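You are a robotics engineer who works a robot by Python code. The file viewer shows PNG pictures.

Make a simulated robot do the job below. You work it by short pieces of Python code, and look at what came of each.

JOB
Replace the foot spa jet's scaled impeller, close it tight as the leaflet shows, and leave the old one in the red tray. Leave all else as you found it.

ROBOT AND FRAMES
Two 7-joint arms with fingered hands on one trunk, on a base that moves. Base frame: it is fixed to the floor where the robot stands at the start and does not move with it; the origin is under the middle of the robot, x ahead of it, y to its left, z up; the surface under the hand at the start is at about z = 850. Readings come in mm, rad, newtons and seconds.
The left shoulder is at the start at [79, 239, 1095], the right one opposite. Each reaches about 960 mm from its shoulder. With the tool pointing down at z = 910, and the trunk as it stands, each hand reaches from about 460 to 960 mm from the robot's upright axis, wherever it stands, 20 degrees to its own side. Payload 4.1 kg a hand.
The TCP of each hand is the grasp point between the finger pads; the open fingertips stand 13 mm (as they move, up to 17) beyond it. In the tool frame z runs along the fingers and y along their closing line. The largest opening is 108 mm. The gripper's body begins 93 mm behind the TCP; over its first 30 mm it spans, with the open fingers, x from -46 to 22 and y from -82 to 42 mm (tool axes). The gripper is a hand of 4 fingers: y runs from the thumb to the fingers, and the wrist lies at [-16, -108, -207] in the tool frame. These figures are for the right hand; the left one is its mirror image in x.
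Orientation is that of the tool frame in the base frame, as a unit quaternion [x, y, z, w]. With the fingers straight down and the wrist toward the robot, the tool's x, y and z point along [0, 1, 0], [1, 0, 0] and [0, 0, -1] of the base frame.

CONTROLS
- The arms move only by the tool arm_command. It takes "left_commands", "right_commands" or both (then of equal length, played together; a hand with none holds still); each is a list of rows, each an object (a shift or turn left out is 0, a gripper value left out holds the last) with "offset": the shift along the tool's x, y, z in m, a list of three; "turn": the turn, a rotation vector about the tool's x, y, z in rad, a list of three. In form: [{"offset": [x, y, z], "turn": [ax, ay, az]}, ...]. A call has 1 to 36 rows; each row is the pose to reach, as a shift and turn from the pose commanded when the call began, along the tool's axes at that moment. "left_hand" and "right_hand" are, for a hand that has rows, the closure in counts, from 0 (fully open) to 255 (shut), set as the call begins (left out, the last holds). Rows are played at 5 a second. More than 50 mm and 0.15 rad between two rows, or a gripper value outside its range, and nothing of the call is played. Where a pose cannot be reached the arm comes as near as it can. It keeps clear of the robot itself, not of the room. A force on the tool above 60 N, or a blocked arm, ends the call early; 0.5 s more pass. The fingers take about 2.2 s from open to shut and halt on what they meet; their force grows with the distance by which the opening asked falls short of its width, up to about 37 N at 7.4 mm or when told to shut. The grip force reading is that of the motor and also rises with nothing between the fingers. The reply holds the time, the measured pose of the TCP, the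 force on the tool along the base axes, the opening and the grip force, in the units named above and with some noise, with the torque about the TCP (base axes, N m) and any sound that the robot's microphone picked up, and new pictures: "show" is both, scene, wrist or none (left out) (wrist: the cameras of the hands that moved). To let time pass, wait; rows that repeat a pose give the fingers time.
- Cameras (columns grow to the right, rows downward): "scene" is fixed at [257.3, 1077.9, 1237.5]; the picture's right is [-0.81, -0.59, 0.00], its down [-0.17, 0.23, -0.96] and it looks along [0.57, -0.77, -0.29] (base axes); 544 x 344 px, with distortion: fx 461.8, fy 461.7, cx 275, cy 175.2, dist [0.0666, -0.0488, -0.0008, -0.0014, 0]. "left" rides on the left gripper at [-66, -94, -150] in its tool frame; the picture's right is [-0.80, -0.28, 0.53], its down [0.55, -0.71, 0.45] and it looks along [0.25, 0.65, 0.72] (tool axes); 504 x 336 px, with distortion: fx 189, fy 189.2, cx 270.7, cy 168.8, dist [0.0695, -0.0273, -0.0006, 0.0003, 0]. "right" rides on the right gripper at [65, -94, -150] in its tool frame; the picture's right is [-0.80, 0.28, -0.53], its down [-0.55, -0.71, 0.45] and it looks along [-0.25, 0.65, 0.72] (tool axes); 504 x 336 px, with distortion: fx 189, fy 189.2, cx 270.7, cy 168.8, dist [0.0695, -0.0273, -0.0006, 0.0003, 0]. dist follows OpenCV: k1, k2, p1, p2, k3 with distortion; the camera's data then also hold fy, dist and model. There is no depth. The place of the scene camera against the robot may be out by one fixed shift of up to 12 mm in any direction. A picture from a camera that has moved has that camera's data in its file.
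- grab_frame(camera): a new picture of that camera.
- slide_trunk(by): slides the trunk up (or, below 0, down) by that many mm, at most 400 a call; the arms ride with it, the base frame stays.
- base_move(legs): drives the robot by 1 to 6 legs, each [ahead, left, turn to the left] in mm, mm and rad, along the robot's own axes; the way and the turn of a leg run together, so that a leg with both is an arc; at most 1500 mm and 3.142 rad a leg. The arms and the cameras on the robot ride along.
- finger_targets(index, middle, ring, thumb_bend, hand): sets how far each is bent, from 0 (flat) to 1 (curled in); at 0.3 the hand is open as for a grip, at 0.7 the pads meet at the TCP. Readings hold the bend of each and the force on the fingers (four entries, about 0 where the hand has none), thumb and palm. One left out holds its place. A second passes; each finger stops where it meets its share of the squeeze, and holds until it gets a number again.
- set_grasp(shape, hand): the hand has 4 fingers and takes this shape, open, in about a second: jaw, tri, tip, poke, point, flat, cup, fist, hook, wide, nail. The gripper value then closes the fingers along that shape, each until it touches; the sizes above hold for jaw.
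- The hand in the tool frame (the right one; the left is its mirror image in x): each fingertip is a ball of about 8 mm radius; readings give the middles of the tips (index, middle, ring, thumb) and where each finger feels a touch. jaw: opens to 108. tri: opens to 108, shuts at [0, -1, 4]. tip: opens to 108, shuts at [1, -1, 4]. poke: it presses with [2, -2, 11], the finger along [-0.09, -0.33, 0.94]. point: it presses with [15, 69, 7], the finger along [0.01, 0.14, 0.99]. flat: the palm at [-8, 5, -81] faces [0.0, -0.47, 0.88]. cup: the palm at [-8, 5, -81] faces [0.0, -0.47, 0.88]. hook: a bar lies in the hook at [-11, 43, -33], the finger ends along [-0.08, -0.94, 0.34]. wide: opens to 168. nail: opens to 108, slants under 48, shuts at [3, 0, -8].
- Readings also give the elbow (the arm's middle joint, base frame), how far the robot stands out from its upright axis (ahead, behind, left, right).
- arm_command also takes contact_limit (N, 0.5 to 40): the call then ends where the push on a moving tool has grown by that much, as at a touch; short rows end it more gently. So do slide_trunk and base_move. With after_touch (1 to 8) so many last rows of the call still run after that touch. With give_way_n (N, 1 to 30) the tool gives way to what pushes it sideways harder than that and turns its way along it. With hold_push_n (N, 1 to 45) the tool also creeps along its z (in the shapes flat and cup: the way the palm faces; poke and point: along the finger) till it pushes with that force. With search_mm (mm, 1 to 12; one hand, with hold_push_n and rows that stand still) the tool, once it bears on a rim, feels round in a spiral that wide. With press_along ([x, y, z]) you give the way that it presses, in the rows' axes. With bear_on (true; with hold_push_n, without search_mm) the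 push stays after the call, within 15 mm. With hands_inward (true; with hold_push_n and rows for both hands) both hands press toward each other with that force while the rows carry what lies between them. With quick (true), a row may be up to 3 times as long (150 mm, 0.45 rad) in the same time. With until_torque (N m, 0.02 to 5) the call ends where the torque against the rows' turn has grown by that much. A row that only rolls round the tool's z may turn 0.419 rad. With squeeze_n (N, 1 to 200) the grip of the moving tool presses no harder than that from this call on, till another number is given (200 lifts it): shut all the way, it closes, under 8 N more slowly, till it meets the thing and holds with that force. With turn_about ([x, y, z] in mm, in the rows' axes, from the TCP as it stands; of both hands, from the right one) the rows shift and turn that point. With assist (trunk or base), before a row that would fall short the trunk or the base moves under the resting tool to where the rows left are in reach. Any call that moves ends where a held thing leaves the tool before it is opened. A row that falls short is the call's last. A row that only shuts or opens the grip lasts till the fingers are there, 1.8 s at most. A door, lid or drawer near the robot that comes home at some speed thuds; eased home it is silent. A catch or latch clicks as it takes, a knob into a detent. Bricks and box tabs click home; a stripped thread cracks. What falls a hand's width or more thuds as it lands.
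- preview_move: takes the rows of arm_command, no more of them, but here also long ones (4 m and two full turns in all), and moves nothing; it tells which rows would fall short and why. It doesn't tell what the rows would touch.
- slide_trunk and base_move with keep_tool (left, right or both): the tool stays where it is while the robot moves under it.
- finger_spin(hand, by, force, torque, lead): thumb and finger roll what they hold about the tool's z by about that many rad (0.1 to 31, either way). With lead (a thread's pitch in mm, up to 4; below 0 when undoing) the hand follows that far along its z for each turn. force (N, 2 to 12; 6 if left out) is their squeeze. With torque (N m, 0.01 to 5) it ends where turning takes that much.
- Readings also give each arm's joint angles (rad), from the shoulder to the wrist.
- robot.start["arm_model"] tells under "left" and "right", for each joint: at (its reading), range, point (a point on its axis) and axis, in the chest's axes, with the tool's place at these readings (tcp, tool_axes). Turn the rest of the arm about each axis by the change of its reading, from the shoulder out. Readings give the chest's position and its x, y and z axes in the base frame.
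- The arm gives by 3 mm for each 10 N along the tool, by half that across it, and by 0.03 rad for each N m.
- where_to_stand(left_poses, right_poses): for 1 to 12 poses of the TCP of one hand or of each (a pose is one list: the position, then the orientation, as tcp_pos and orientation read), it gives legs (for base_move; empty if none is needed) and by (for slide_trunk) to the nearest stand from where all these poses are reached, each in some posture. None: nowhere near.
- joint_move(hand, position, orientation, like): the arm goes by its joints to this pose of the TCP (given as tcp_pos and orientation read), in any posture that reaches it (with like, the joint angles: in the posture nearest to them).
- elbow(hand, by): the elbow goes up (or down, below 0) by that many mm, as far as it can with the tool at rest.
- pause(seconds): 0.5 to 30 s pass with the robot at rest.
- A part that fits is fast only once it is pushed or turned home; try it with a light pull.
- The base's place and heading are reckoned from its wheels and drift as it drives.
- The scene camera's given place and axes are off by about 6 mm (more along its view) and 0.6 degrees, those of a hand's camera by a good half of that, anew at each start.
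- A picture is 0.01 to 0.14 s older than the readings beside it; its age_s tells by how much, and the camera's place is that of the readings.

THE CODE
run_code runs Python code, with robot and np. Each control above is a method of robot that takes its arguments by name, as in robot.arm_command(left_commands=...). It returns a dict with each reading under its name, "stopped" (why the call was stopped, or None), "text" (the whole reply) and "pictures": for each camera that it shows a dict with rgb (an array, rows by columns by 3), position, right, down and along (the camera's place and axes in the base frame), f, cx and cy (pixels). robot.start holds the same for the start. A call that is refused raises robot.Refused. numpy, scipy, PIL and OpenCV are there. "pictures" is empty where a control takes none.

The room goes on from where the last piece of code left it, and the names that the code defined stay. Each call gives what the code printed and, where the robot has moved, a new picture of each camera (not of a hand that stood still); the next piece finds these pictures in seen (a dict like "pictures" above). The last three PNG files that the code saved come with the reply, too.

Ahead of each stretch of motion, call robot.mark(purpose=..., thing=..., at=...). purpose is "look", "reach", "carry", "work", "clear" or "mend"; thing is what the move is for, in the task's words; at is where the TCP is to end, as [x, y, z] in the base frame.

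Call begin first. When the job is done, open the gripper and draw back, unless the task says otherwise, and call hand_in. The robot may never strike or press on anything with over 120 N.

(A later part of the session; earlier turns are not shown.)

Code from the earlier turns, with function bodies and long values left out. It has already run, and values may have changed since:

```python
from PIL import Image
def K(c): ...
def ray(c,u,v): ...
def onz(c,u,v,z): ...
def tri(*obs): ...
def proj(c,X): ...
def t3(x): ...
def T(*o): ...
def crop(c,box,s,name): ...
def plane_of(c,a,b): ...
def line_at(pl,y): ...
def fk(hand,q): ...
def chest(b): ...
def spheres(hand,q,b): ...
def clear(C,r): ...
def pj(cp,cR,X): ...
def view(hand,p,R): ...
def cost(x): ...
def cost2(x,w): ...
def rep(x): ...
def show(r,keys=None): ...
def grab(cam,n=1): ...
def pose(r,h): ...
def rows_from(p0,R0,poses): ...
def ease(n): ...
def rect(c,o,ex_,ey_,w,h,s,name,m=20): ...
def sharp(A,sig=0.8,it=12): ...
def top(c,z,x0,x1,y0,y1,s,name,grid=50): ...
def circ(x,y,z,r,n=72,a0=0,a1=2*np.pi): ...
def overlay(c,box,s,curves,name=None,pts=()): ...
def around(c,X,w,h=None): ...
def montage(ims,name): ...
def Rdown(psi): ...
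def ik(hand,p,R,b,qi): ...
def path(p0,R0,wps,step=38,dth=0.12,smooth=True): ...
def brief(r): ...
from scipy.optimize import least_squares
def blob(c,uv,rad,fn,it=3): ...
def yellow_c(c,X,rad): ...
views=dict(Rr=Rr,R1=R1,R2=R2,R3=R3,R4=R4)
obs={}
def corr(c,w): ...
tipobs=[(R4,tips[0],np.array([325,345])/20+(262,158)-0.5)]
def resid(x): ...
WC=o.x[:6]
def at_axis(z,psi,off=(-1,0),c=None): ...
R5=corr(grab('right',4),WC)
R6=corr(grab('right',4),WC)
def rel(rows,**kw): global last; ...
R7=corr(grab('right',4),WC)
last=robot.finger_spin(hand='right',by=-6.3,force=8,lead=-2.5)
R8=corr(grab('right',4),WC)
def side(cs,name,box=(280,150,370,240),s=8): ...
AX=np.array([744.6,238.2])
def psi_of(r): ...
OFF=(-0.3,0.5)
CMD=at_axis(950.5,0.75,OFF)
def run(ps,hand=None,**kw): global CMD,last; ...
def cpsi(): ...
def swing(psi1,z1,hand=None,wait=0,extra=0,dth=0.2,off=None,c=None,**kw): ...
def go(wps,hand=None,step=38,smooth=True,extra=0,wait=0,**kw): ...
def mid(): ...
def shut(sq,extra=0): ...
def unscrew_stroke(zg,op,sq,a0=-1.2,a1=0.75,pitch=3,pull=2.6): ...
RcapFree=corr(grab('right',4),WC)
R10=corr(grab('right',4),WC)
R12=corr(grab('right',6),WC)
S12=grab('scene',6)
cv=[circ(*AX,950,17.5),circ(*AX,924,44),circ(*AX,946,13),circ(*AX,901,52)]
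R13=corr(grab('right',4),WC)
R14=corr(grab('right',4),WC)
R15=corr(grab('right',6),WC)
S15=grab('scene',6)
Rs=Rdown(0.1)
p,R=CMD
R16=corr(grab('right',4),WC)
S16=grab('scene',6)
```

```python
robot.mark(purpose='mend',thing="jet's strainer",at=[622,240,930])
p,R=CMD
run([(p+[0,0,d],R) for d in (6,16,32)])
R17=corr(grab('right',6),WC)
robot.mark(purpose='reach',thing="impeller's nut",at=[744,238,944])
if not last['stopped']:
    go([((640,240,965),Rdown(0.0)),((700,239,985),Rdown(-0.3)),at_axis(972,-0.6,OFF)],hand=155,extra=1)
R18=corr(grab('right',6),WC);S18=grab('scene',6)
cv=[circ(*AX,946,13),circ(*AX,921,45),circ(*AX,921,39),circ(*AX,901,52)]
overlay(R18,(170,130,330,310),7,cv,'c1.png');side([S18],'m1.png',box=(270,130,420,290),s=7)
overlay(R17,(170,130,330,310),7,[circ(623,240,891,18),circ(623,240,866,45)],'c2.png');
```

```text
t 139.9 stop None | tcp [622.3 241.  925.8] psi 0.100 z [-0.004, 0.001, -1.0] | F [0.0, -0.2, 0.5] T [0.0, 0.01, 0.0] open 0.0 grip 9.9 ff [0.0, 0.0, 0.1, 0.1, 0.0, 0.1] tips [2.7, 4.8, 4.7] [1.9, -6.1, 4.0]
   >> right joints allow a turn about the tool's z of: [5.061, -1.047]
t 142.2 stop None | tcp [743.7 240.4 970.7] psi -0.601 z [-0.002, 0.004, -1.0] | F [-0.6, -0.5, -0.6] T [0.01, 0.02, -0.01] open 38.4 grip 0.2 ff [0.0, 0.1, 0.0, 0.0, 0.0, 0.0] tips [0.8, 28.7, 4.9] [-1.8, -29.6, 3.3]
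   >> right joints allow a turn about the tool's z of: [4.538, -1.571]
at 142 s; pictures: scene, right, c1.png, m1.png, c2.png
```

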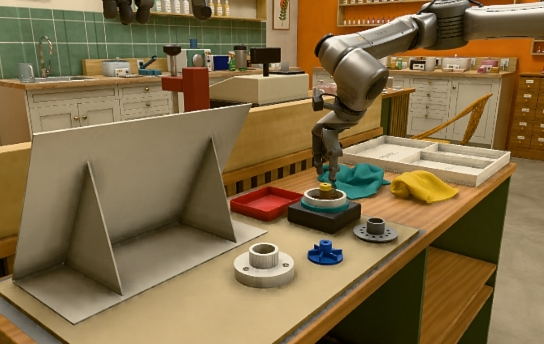

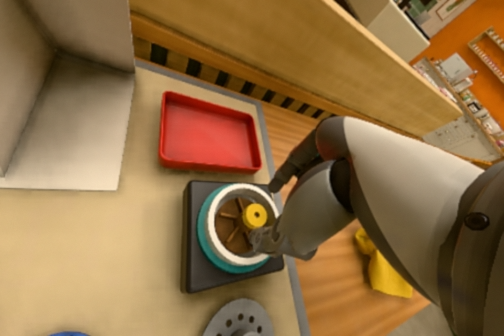

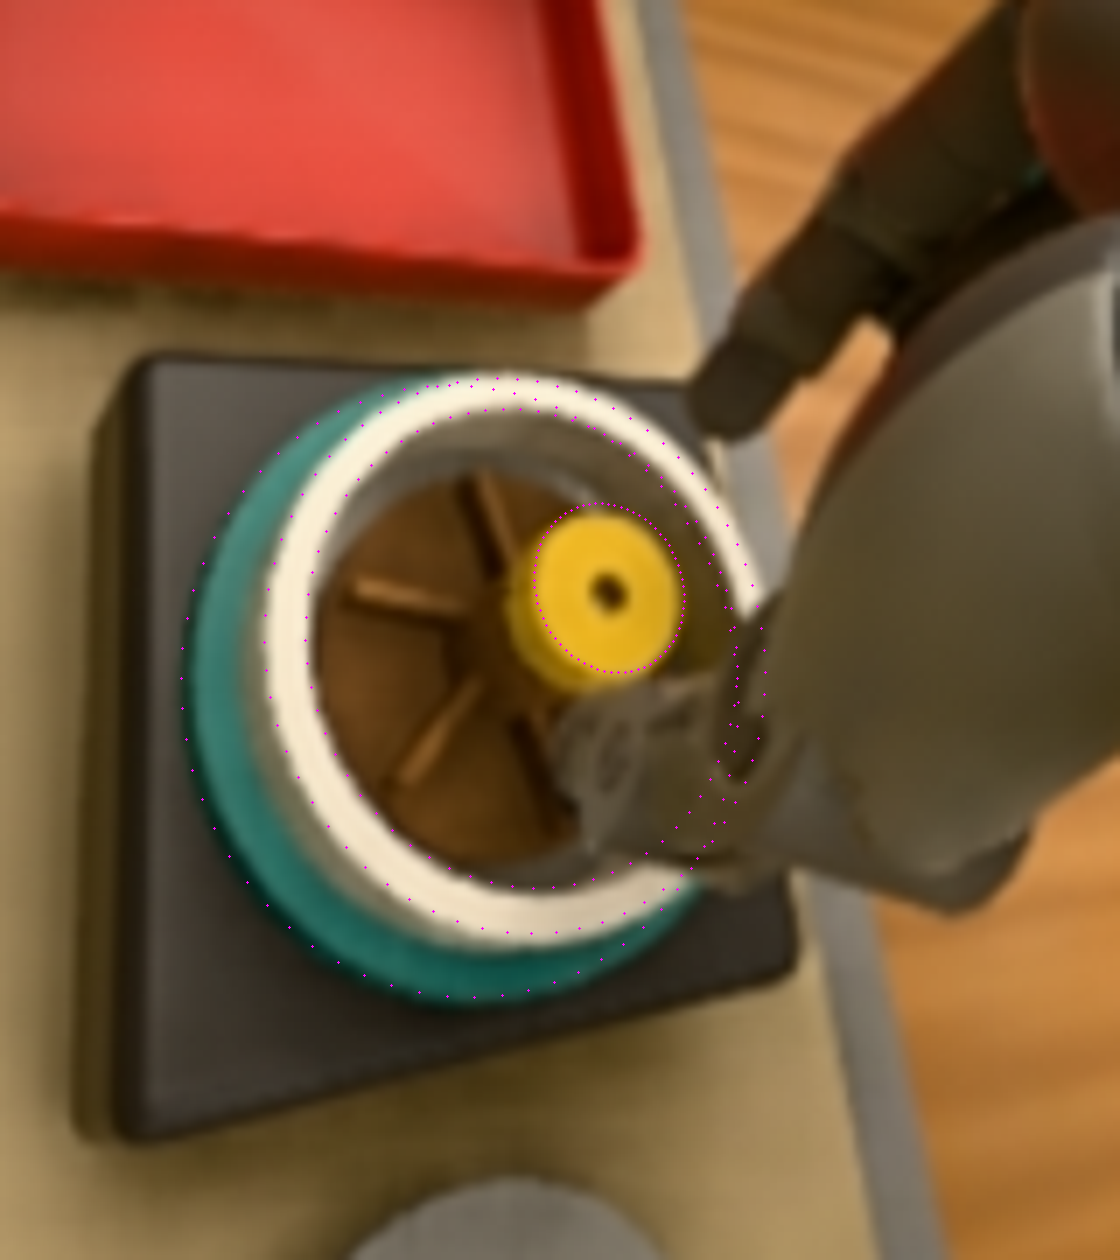

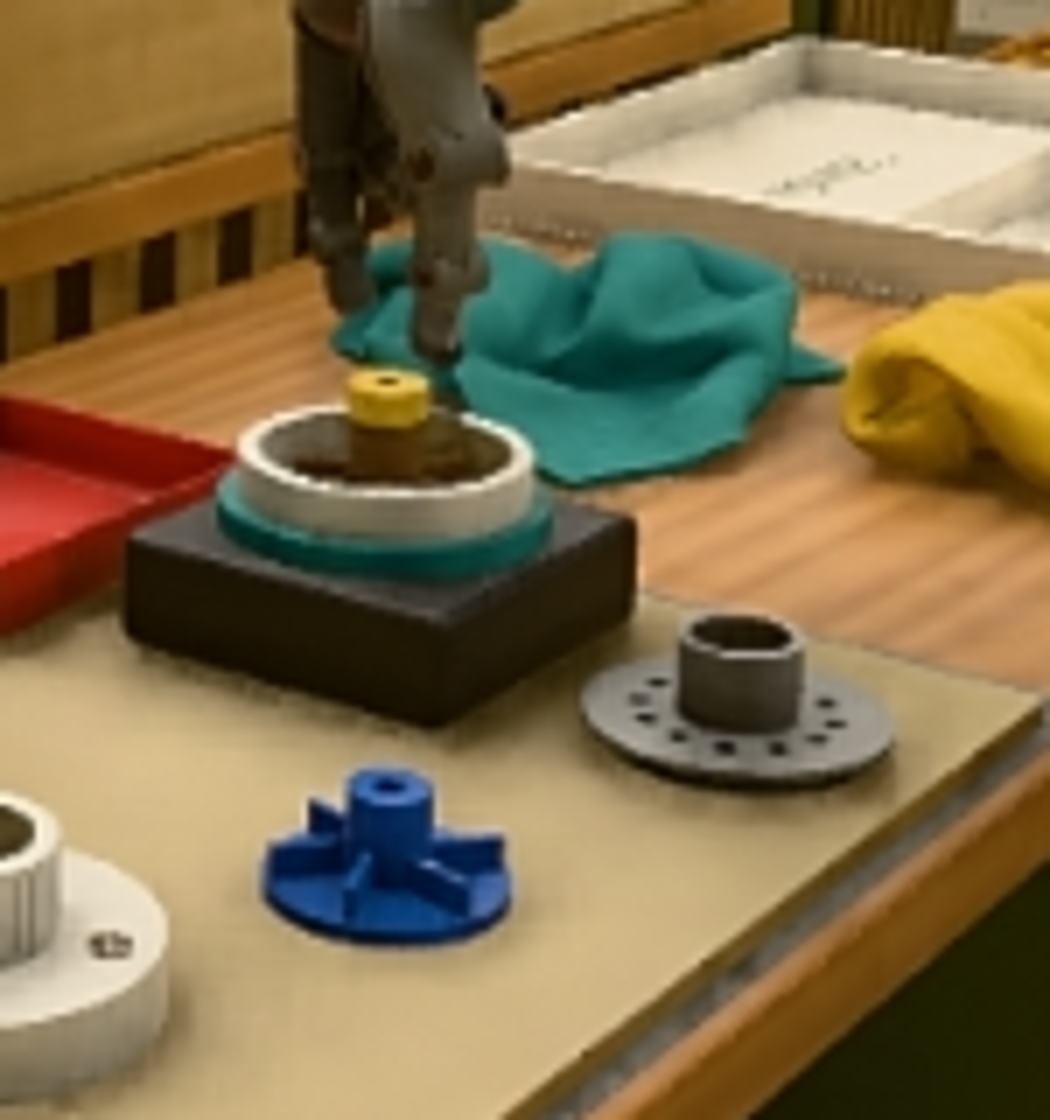

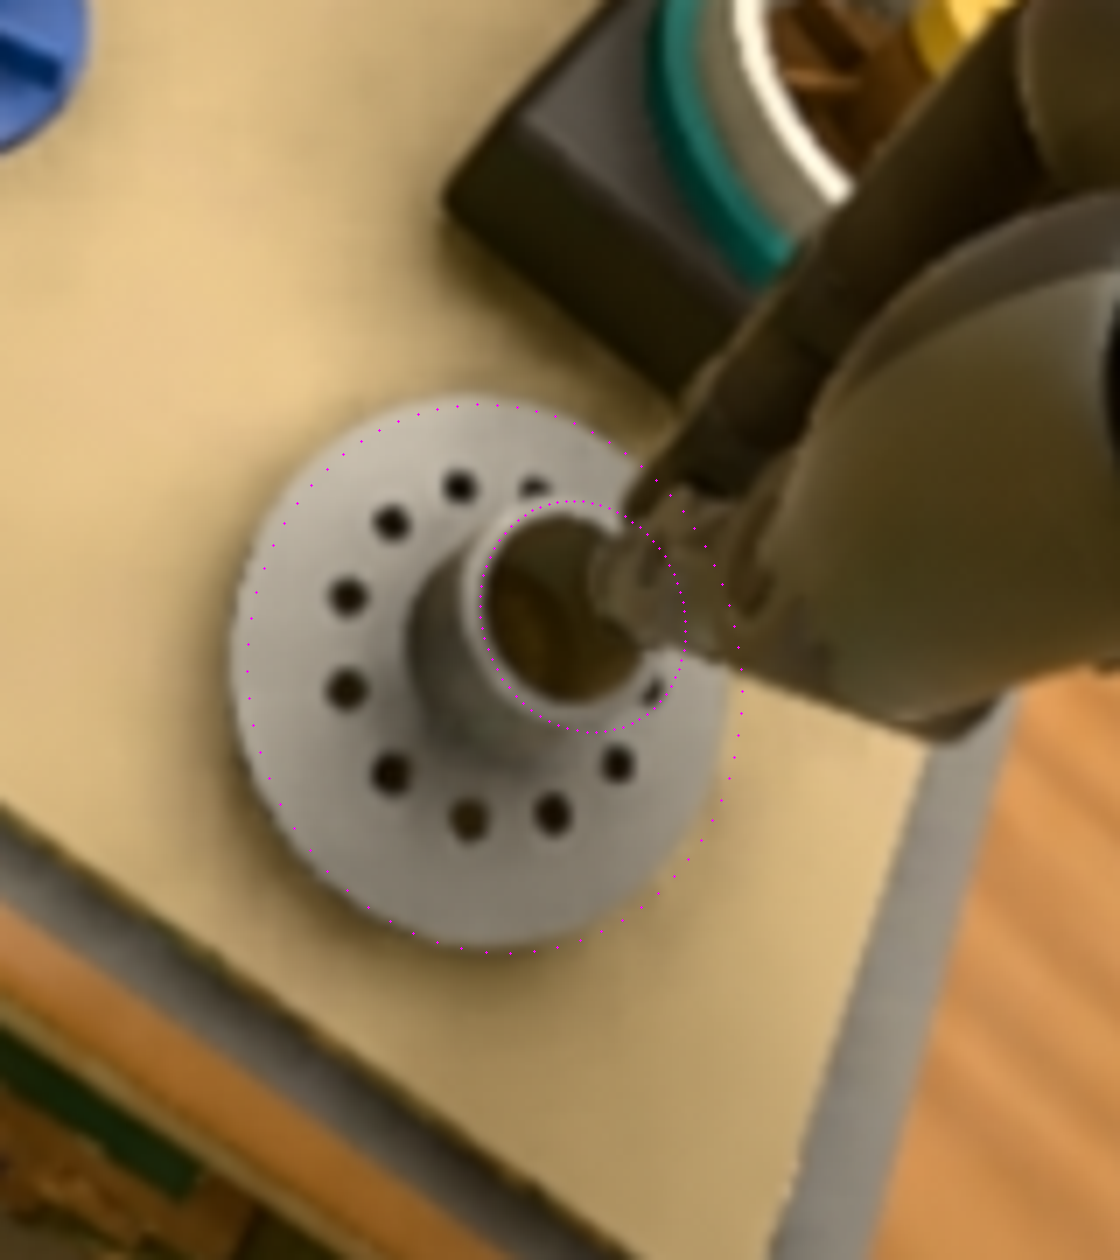

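```python
def pin_uv(c,X=(744.6,238.2,945.5)):
    k=189/np.linalg.norm(c['position']-X);return blob(c,proj(c,X)[0],6.5*k,lambda im:-im[...,0]-im[...,1],it=5)
V={n:corr(views[n],WC) for n in('R1','R2','R3','R4')};V.update(R5=R5,R6=R6,R7=R7,R8=R8,R12=R12,R13=R13,R14=R14,R18=R18,Rcf=RcapFree,R10=R10,R15=R15,R16=R16,R17=R17)
ob2={}
for n,c in V.items():
    if n in('R1','R2','R3'):ob2[n,'pin']=obs[n,'pin']
    elif n not in('Rcf','R10','R15','R16','R17'): ob2[n,'pin']=pin_uv(c)
    uv=proj(c,[655.5,392,891.5])[0]
    if 8<uv[0]<496 and 8<uv[1]<328:
        k=189/np.linalg.norm(c['position']-[655,392,891]);ob2[n,'blue']=blob(c,uv,max(2.5,9*k),lambda im:-im[...,2],it=5)
tip2=[(V['R4'],tipobs[0][1],tipobs[0][2])]
def resid2(x):
    w=x[:6];pts=dict(pin=x[6:9],blue=x[9:12]);out=[w[:3]/2*0.4,w[3:]/0.005*0.4]
    for (n,k),uv in ob2.items(): out.append(proj(corr(V[n],w),pts[k])[0]-uv)
    for c,X,uv in tip2: out.append(proj(corr(c,w),X)[0]-uv)
    return np.concatenate(out)
o=least_squares(resid2,np.array([0,0,0,0,0,0,744,238,946,654,390,890.]),x_scale=[1,1,1,.003,.003,.003]+[1]*6,loss='soft_l1',f_scale=0.7)
print(o.x[:3],o.x[3:6]*1e3,o.x[6:].reshape(2,3))
for k,e in zip(list(ob2)+['tip'],o.fun[6:].reshape(-1,2)):print(k,e,end='; ')
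print();print(np.sqrt(np.diag(np.linalg.inv(o.jac.T@o.jac)))*0.6)
WC2=o.x[:6]
```

```text
[ 0.63  1.07 -1.58] [  5.99  -4.69 -10.74] [[743.2  238.39 946.04]
 [652.17 391.74 888.23]]
('R1', 'pin') [0.16 0.21]; ('R1', 'blue') [ 1.48 -0.12]; ('R2', 'pin') [ 0.02 -0.18]; ('R2', 'blue') [-0.27 -0.51]; ('R3', 'pin') [-0.13  0.36]; ('R3', 'blue') [-0.25 -0.09]; ('R4', 'pin') [-0.41  1.29]; ('R4', 'blue') [-0.58  1.16]; ('R5', 'pin') [ 0.18 -0.09]; ('R6', 'pin') [-0.75  0.84]; ('R7', 'pin') [ 0.48 -0.52]; ('R8', 'pin') [-0.88 -1.4 ]; ('R12', 'pin') [0.67 0.59]; ('R12', 'blue') [0.3  0.23]; ('R13', 'pin') [-0.18 -0.26]; ('R13', 'blue') [ 0.47 -0.3 ]; ('R14', 'pin') [ 0.23 -0.16]; ('R14', 'blue') [ 0.93 -0.29]; ('R18', 'pin') [ 0.25 -0.15]; ('Rcf', 'blue') [-0.26  0.12]; ('R10', 'blue') [ 0.06 -0.11]; ('R15', 'blue') [-1.35  0.84]; ('R16', 'blue') [ 0.04 -0.59]; ('R17', 'blue') [-1.21 -0.31]; tip [0.32 0.35]; 
[0.79 0.87 1.41 0.   0.   0.   0.71 0.65 1.54 0.89 0.74 1.47]
at 142 s; pictures: none, as the robot has not moved
```

```python
def fix(c): return corr(corr(c,WC),WC2)
AX=np.array([743.3,238.2]);OFF=(-0.2,0.0)
robot.mark(purpose='reach',thing="impeller's nut",at=[743,238,943])
go([at_axis(943,-0.6,OFF)],step=12,extra=1,contact_limit=5)
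if not last['stopped']:
    Rn0=fix(grab('right',4));shut(10);nutGrip=pose(last,'right');Rn1=fix(grab('right',4));Sn1=grab('scene',6)
    robot.mark(purpose='work',thing="impeller's nut",at=[743,238,944])
    swing(-0.45,943,until_torque=0.15)
    if not last['stopped']:swing(-0.2,943,until_torque=0.15)
    Rn2=fix(grab('right',4))
    montage([overlay(c,(210,140,320,270),5,[]) for c in (Rn0,Rn1,Rn2)],'c1.png');side([Sn1],'m1.png',box=(295,150,355,215),s=12)
```

```text
t 143.8 stop None | tcp [745.2 240.2 942.4] psi -0.599 z [-0.003, 0.001, -1.0] | F [0.2, -0.4, -0.3] T [-0.01, -0.03, -0.03] open 38.4 grip 0.1 ff [0.1, 0.0, 0.0, 0.1, 0.0, 0.1] tips [0.8, 28.7, 4.9] [-1.8, -29.6, 3.3]
   >> right joints allow a turn about the tool's z of: [4.538, -1.396]
t 145.5 stop None | tcp [744.9 240.  942.2] psi -0.599 z [-0.001, 0.002, -1.0] | F [2.6, -0.7, -1.0] T [-0.03, -0.05, 0.0] open 16.2 grip 10.3 ff [10.9, 0.0, 0.0, 0.0, 8.0, 0.0] tips [0.6, 16.7, 4.6] [-0.1, -17.2, 3.4]
   >> right_touch: [[0.3, 12.8, 4.7], -, -, [1.0, -10.6, 3.2]]
   >> right joints allow a turn about the tool's z of: [4.538, -1.396]
   meanF [0.94, -0.98, 0.13]
   pinch mid tool, world [ 0.25 -0.25  4.  ] [744.83 240.35 938.2 ]
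t 146.4 stop None | tcp [744.8 239.8 942.1] psi -0.454 z [-0.001, -0.003, -1.0] | F [0.9, -0.4, -0.3] T [-0.03, -0.05, -0.14] open 15.6 grip 9.8 ff [10.4, 0.1, 0.0, 0.1, 9.4, 0.0] tips [0.1, 16.8, 5.5] [-0.1, -17.2, 3.4]
   >> right_touch: [[-0.2, 12.1, 4.8], -, -, [-0.6, -11.5, 2.8]]
   >> right joints allow a turn about the tool's z of: [4.712, -1.396]
t 147.3 stop None | tcp [744.1 237.6 941.8] psi -0.207 z [0.0, 0.0, -1.0] | F [0.6, -1.9, 0.2] T [-0.02, -0.01, -0.22] open 15.6 grip 9.5 ff [13.0, 0.0, 0.0, 0.0, 11.8, 0.0] tips [-0.1, 18.0, 5.0] [0.2, -16.1, 2.5]
   >> right_touch: [[1.5, 12.7, 4.5], -, -, [-1.0, -11.2, 3.6]]
   >> right joints allow a turn about the tool's z of: [4.887, -1.047]
at 147 s; pictures: scene, right, c1.png, m1.png
```

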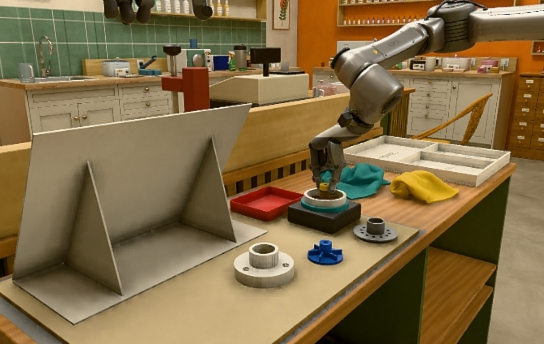

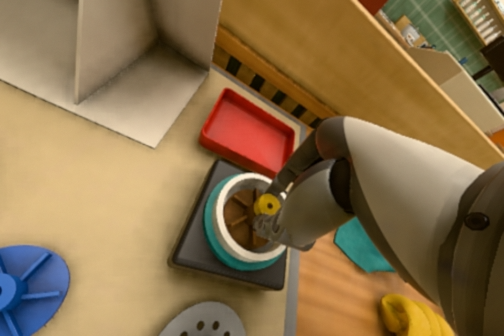

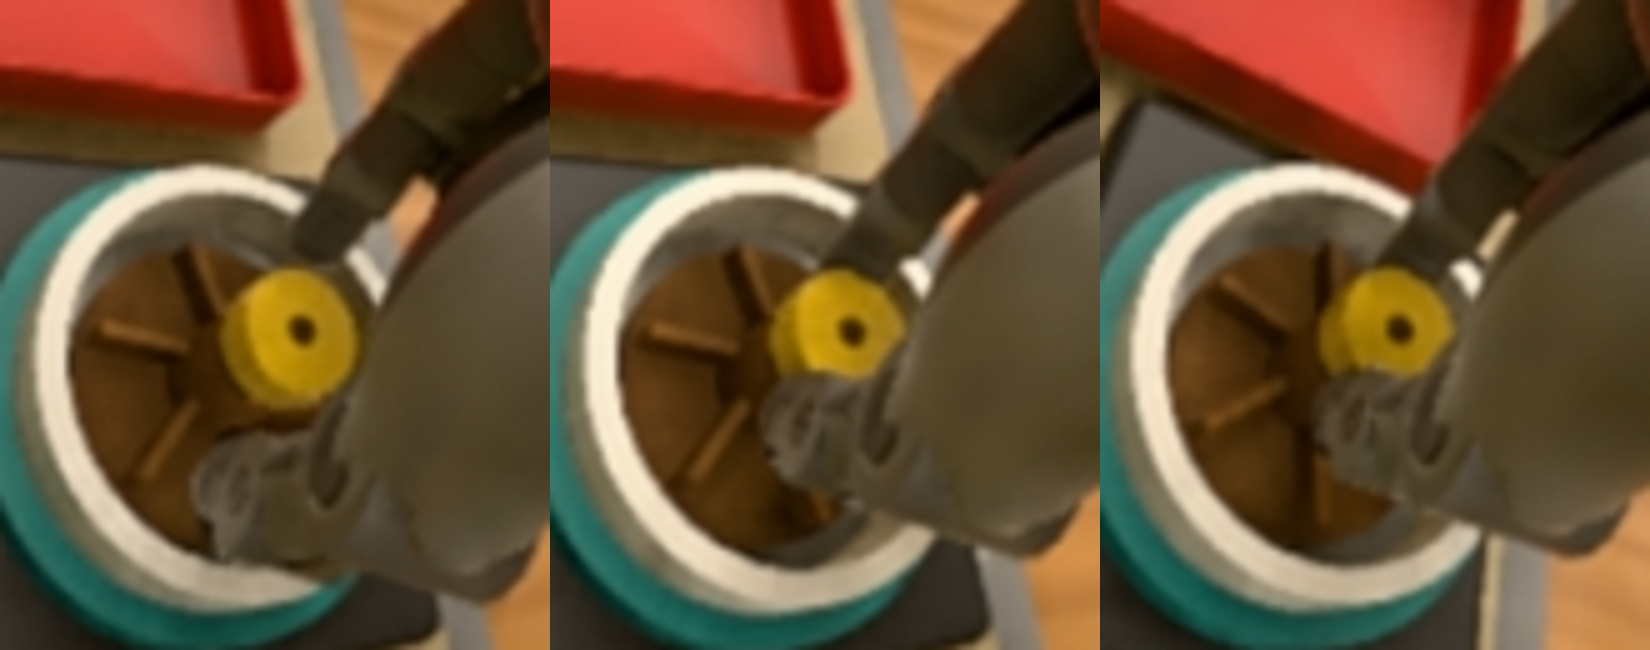

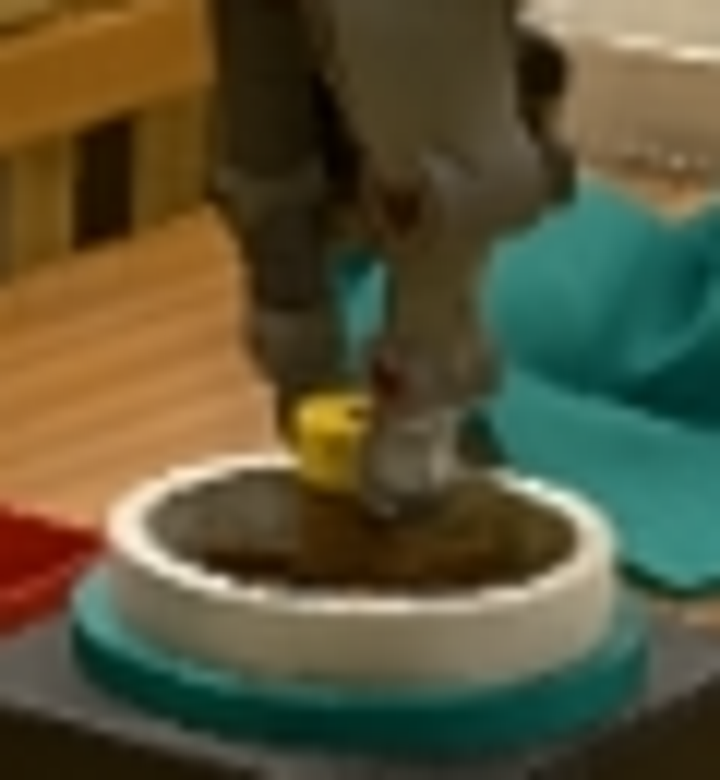

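```python
Rn2=fix(grab('right',16))
def enh(c,box,s,lo=None):
    a=c['rgb'][box[1]:box[3],box[0]:box[2]].astype(float);g=a[...,0]*.6+a[...,1]*.4
    g=np.clip((g-60)/(220-60),0,1)*255
    return Image.fromarray(g.astype(np.uint8)).convert('RGB').resize((g.shape[1]*s,g.shape[0]*s),Image.BICUBIC)
montage([enh(c,(246,186,290,226),13) for c in (Rn0,Rn1,Rn2)],'c1.png')
montage([overlay(c,(246,186,290,226),13,[]) for c in (Rn0,Rn1,Rn2)],'c2.png')
print(last['text'])
```

```text
time: 147.3
left_tcp_pos: [639.4, 740.8, 1269.4]
left_orientation: [0.741, 0.671, 0.002, 0.001]
left_wrist_force: [0.0, 0.1, -0.5]
left_ft_torque: [-0.02, -0.01, 0.02]
left_opening: 107.8
left_grip_force: 0.0
left_shape: jaw
left_bend: [0.3, 0.3, 0.3, 0.3]
left_finger forces: [0.1, 0.0, 0.0, 0.0, 0.0, 0.0]
left_fingertips: [[-9.4, 60.7, 4.3], [10.4, 62.0, 3.4], [27.1, 62.1, 0.3], [6.9, -61.7, 2.1]]
left_joint angles: [2.157, 2.267, -1.693, 2.217, 1.696, -1.339, 0.412]
left_elbow: [224.6, 836.4, 1330.6]
right_tcp_pos: [744.1, 237.6, 941.8]
right_orientation: [0.776, 0.63, 0.0, 0.0]
right_wrist_force: [0.6, -1.9, 0.2]
right_ft_torque: [-0.02, -0.01, -0.22]
right_opening: 15.6
right_grip_force: 9.5
right_shape: tip
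right_bend: [0.61, 1.0, 1.0, 0.64]
right_finger forces: [13.0, 0.0, 0.0, 0.0, 11.8, 0.0]
right_fingertips: [[-0.1, 18.0, 5.0], [-8.7, -2.3, -62.0], [-26.2, -4.3, -71.3], [0.2, -16.1, 2.5]]
right_touch: [[1.5, 12.7, 4.5], -, -, [-1.0, -11.2, 3.6]]
right_joint angles: [1.539, 0.421, -1.518, 1.658, -2.246, 1.401, -1.379]
right_elbow: [601.0, -66.9, 1271.3]
right joints allow a turn about the tool's z of: [4.887, -1.047]
trunk travel left (down, up): [-767.0, 173.0]
robot x, y, heading: [155.4, 241.8, -0.117]
stands out: [626.0, 289.0, 676.0, 321.0]
chest position: [164.1, 243.2, 1257.5]
chest axes: [[0.9926, -0.1215, -0.0032], [0.1215, 0.9926, -0.002], [0.0035, 0.0016, 1.0]]
at 147 s; pictures: c1.png, c2.png
```

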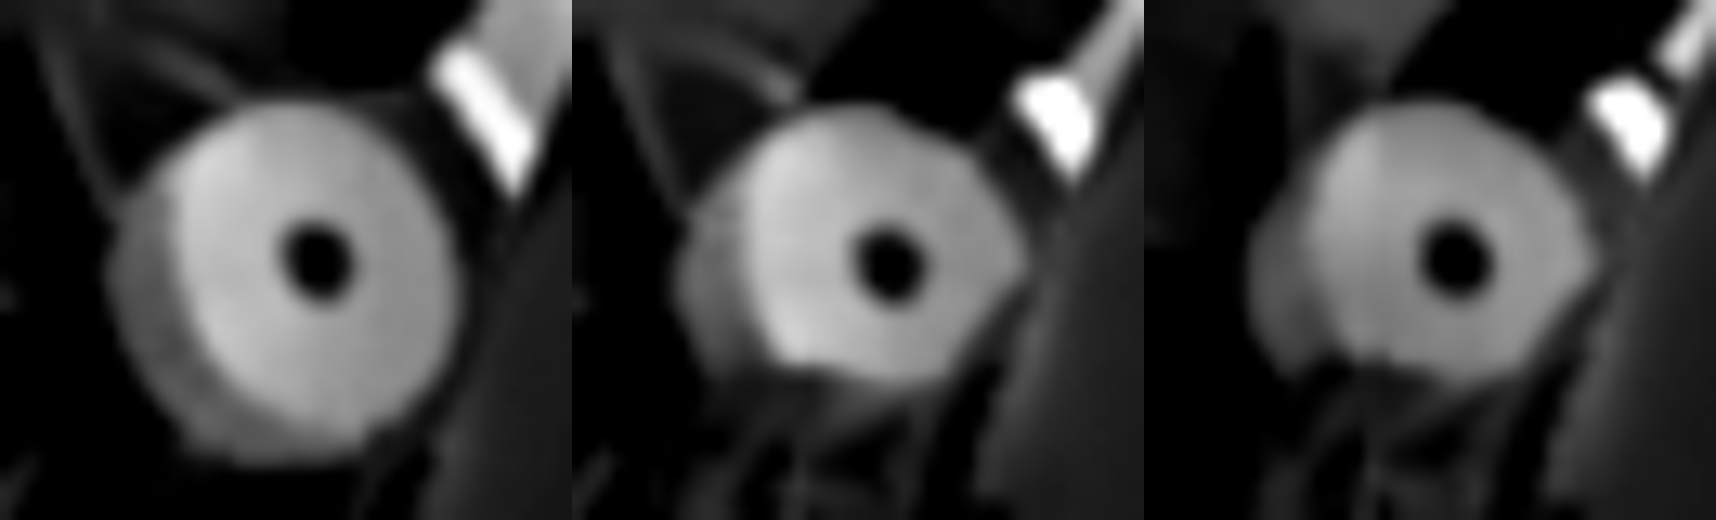

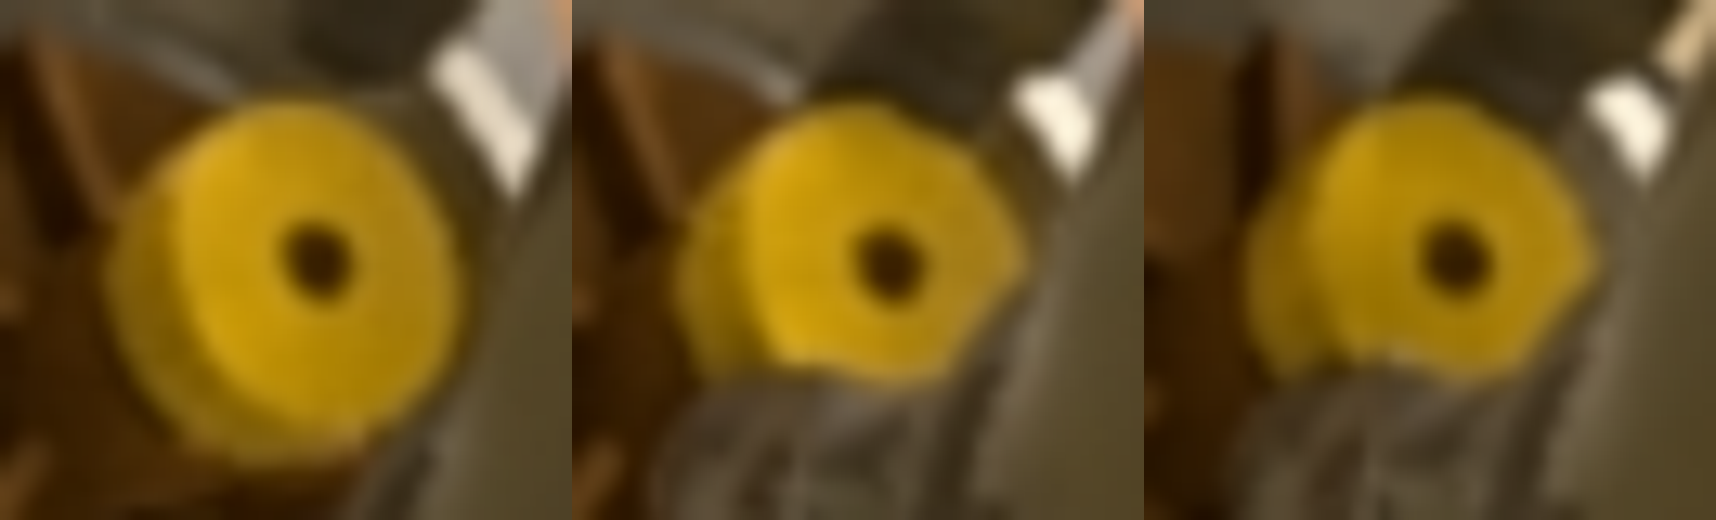

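```python
robot.mark(purpose='work',thing="impeller's nut",at=[743,238,944])
for a in (-0.45,-0.7,-0.95,-1.2):
    swing(a,943)
    if last['stopped'] or last['right_ft_torque'][2]>0.3:break
Rn3=fix(grab('right',6));Sn3=grab('scene',6)
overlay(Rn3,(210,140,320,270),6,[],'c1.png');side([Sn1,Sn3],'m1.png',box=(295,150,355,215),s=12)
```

```text
t 148.2 stop None | tcp [744.5 237.4 941.7] psi -0.449 z [0.0, 0.0, -1.0] | F [3.9, -0.5, -0.2] T [0.0, -0.02, 0.07] open 16.6 grip 9.9 ff [11.8, 0.1, 0.0, 0.0, 8.2, 0.0] tips [-0.2, 17.8, 5.3] [-0.3, -16.6, 2.9]
   >> right_touch: [[0.5, 11.5, 5.1], -, -, [0.1, -11.6, 2.3]]
   >> right joints allow a turn about the tool's z of: [4.712, -1.396]
t 149.1 stop None | tcp [744.9 238.6 943.2] psi -0.695 z [-0.002, -0.001, -1.0] | F [3.8, -1.3, 0.1] T [0.01, 0.0, 0.23] open 17.0 grip 9.8 ff [13.3, 0.0, 0.0, 0.0, 9.9, 0.0] tips [2.2, 17.0, 5.5] [-0.3, -16.6, 2.9]
   >> right_touch: [[-0.4, 12.3, 5.4], -, -, [1.1, -11.7, 3.9]]
   >> right joints allow a turn about the tool's z of: [4.538, -1.571]
t 150.0 stop None | tcp [747.3 238.8 942.6] psi -0.947 z [0.006, 0.002, -1.0] | F [9.8, 3.5, -0.3] T [-0.01, -0.03, 0.13] open 16.3 grip 10.0 ff [15.7, 0.0, 0.0, 0.0, 8.0, 0.0] tips [2.2, 17.0, 5.5] [-0.3, -16.6, 2.9]
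   >> right_touch: [[0.1, 13.2, 5.6], -, -, [-2.0, -10.9, 3.1]]
   >> right joints allow a turn about the tool's z of: [4.189, -1.745]
t 150.9 stop None | tcp [745.4 237.7 943.6] psi -1.194 z [0.006, 0.003, -1.0] | F [8.2, 2.0, -0.4] T [-0.03, -0.06, 0.04] open 15.5 grip 10.0 ff [11.3, 0.1, 0.0, 0.0, 10.8, 0.1] tips [2.2, 17.0, 5.5] [-0.3, -16.6, 2.9]
   >> right_touch: [[1.3, 12.0, 5.1], -, -, [-1.4, -10.4, 2.8]]
   >> right joints allow a turn about the tool's z of: [4.014, -1.92]
at 151 s; pictures: scene, right, c1.png, m1.png
```

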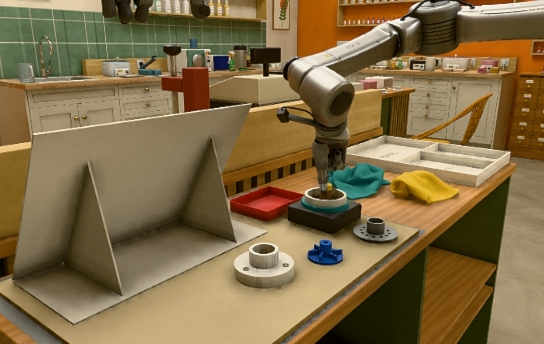

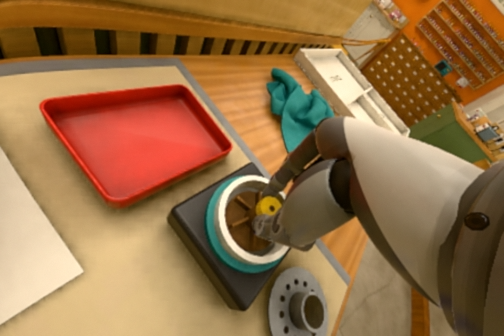

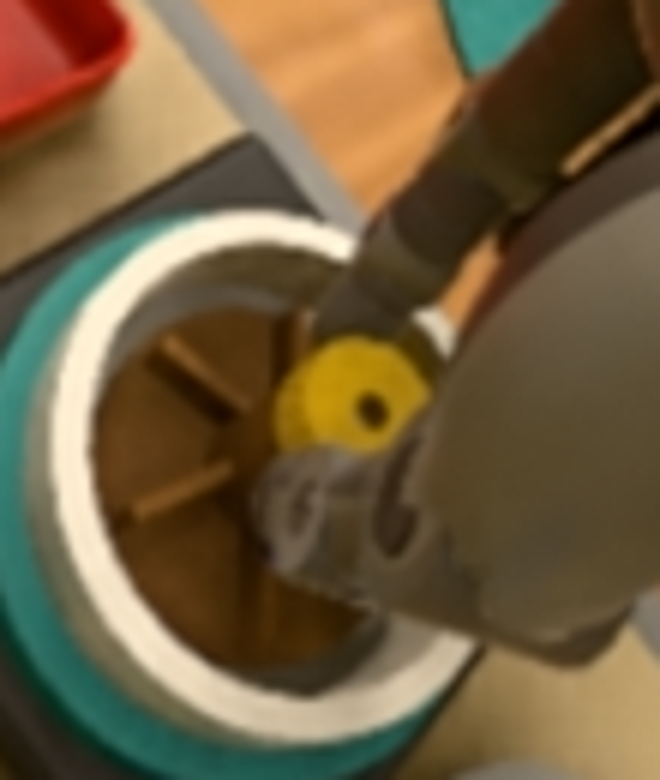

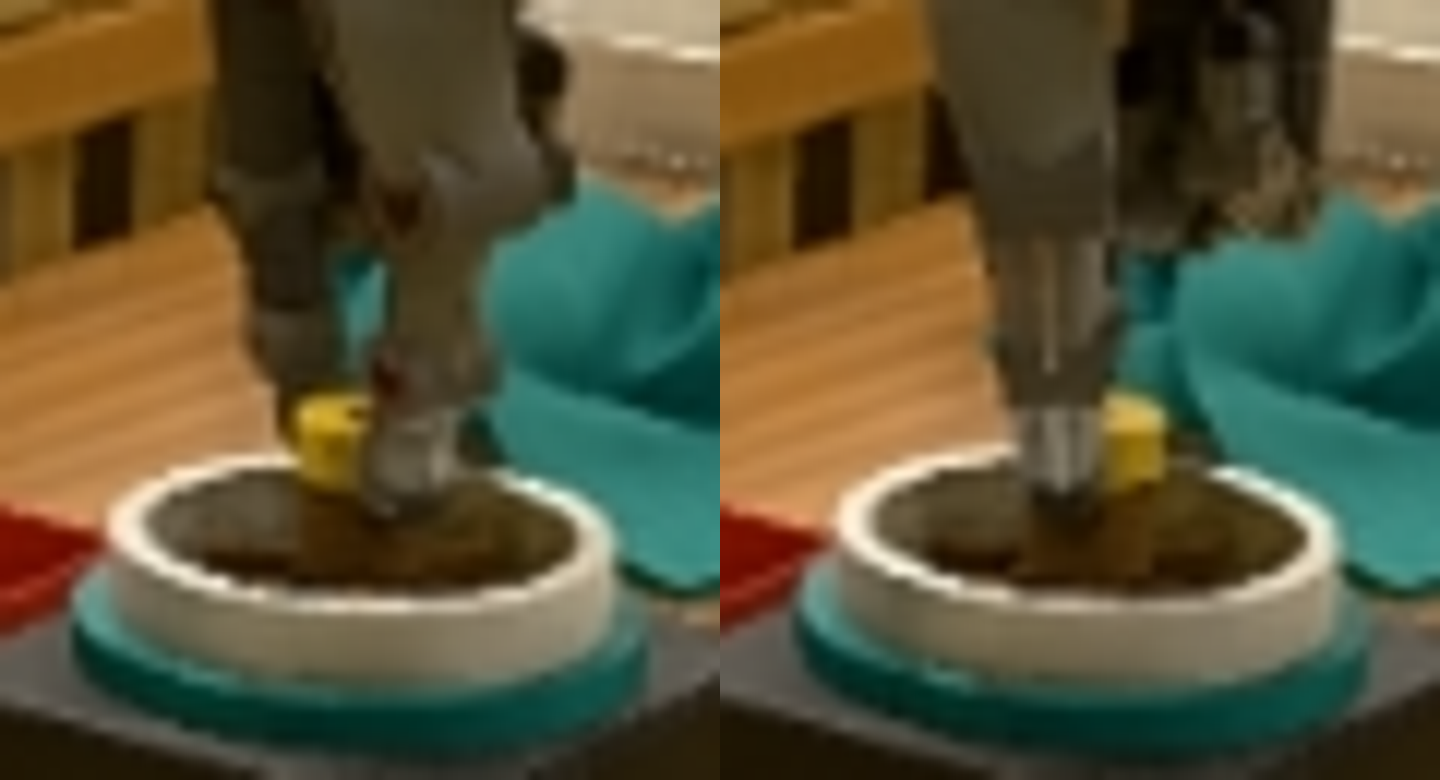

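```python
def trim(g=0.6,z=False):
    """fold part of the measured-minus-commanded error into my record of the commanded pose"""
    global CMD
    e=pose(last,'right')[0]-CMD[0]
    if not z:e[2]=0
    CMD=(CMD[0]+g*e,CMD[1]);return e
CMD=(CMD[0]+[1.5,0.3,0],CMD[1])
nutturn=0.6
def nut_stroke(zg,a0,a1,dz,op=165,sq=10,**kw):
    run([CMD],op)
    swing(a0,zg,extra=1);print('   err',trim())
    if last['stopped']:return 0,0
    run([at_axis(zg,a0,OFF)]*2,255,squeeze_n=sq);z0=last['right_tcp_pos'][2];print('   mid',*mid())
    swing(a1,zg+dz,extra=2,**kw)
    d=last['right_tcp_pos'][2]-z0;F=(last.get('right_mean force') or last['right_wrist_force'])
    print('=== rise %.1f F'%d,F);return d,F[2]
zn=943.5
d,Fz=nut_stroke(zn,0.75,-1.2,3.0);nutturn+=1.95
Rn4=fix(grab('right',6));Sn4=grab('scene',6)
overlay(Rn4,(210,140,320,270),6,[],'c1.png');side([Sn1,Sn4],'m1.png',box=(295,150,355,215),s=12)
```

```text
t 153.8 stop None | tcp [745.9 237.7 943.7] psi -1.196 z [0.002, -0.002, -1.0] | F [-0.1, 0.5, 0.2] T [0.0, -0.01, -0.01] open 38.9 grip 0.1 ff [0.1, 0.0, 0.0, 0.0, 0.1, 0.0] tips [-0.5, 27.3, 3.8] [-2.3, -26.9, 2.7]
   >> right joints allow a turn about the tool's z of: [4.014, -1.92]
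   meanF [0.89, -0.03, -0.03]
t 157.2 stop None | tcp [741.  238.8 944.1] psi 0.750 z [0.001, 0.002, -1.0] | F [0.2, 0.0, 0.2] T [-0.01, 0.01, -0.01] open 38.9 grip 0.1 ff [0.0, 0.0, 0.0, 0.0, 0.1, 0.0] tips [-0.5, 27.3, 3.8] [-2.3, -26.9, 2.7]
   >> right joints allow a turn about the tool's z of: [5.934, 0.0]
   err [-2.16  0.45  0.  ]
t 158.1 stop None | tcp [742.6 240.3 941.7] psi 0.750 z [0.001, 0.002, -1.0] | F [0.1, -0.1, 0.3] T [0.02, -0.02, 0.03] open 23.1 grip 0.0 ff [0.5, 0.0, 0.1, 0.0, 0.9, 0.0] tips [0.4, 20.0, 4.9] [-1.1, -19.1, 3.3]
   >> right_touch: [[-2.0, 13.1, 4.2], -, -, [-1.2, -11.9, 2.9]]
   >> right joints allow a turn about the tool's z of: [5.934, 0.0]
   mid [-0.35  0.45  4.1 ] [743.17 240.36 937.6 ]
t 161.4 stop None | tcp [747.  238.2 946. ] psi -1.201 z [0.007, -0.003, -1.0] | F [10.5, 3.3, 0.3] T [0.0, -0.01, 0.25] open 19.3 grip 10.1 ff [15.2, 0.0, 0.0, 0.0, 8.2, 0.0] tips [1.9, 16.2, 4.3] [0.9, -17.4, 3.2]
   >> right_touch: [[-0.8, 12.1, 3.5], -, -, [-1.4, -11.1, 2.9]]
   >> right joints allow a turn about the tool's z of: [4.014, -1.92]
   meanF [9.87, 2.86, 0.48]
=== rise 4.3 F [9.87, 2.86, 0.48]
at 161 s; pictures: scene, right, c1.png, m1.png
```

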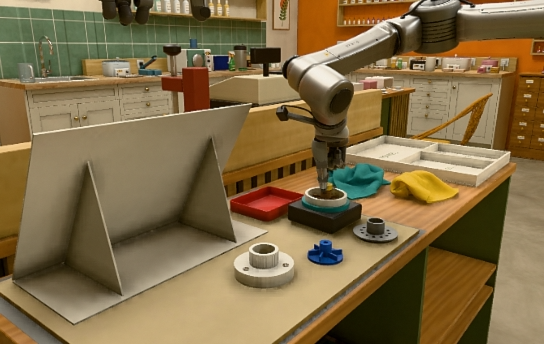

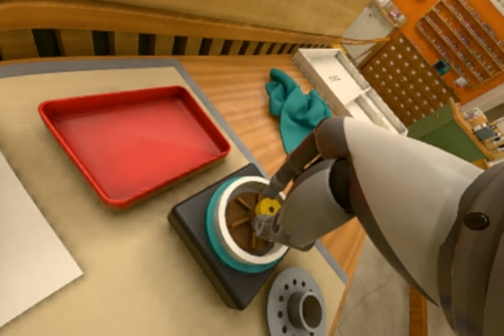

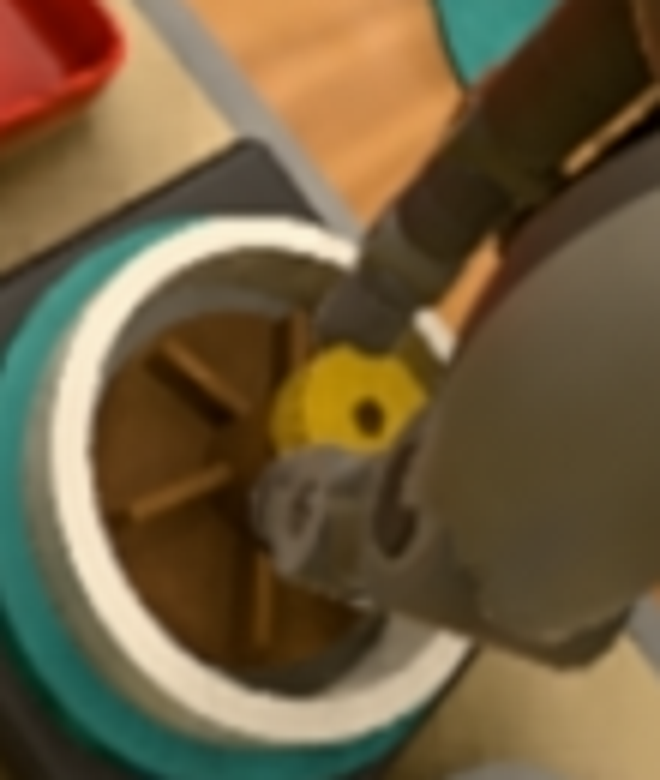

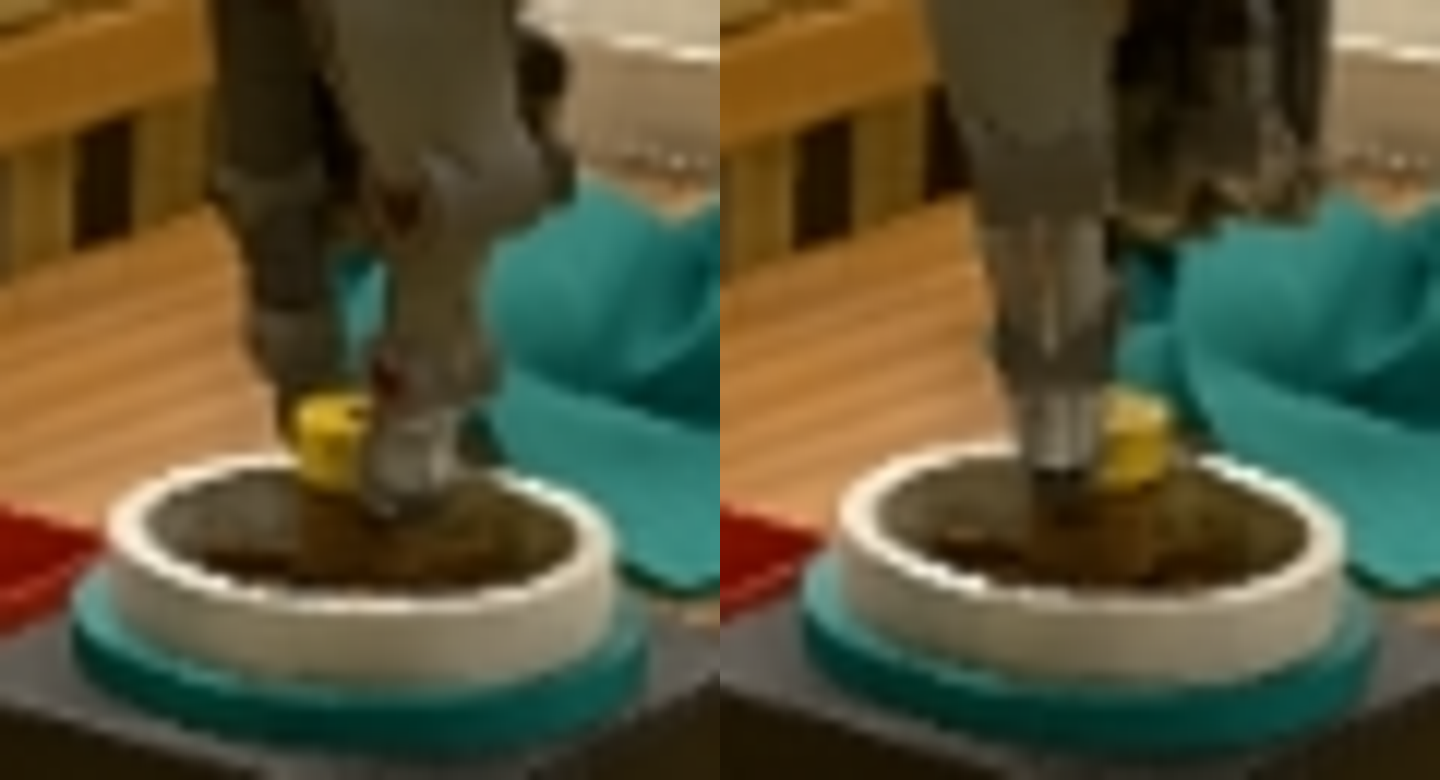

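```python
side([S18,Sn4],'m1.png',box=(280,170,370,245),s=9)
a=np.stack([S18['rgb'][...,1],Sn4['rgb'][...,1],Sn4['rgb'][...,1]],-1)
Image.fromarray(a[160:250,270:380]).resize((1100,900),Image.BICUBIC).save('d.png')
R18f=corr(R18,WC2)
montage([top(c,891,660,830,155,320,3,None) for c in (R18f,Rn2,Rn3,Rn4)],'m2.png')
```

```text
at 161 s; pictures: m1.png, d.png, m2.png
```

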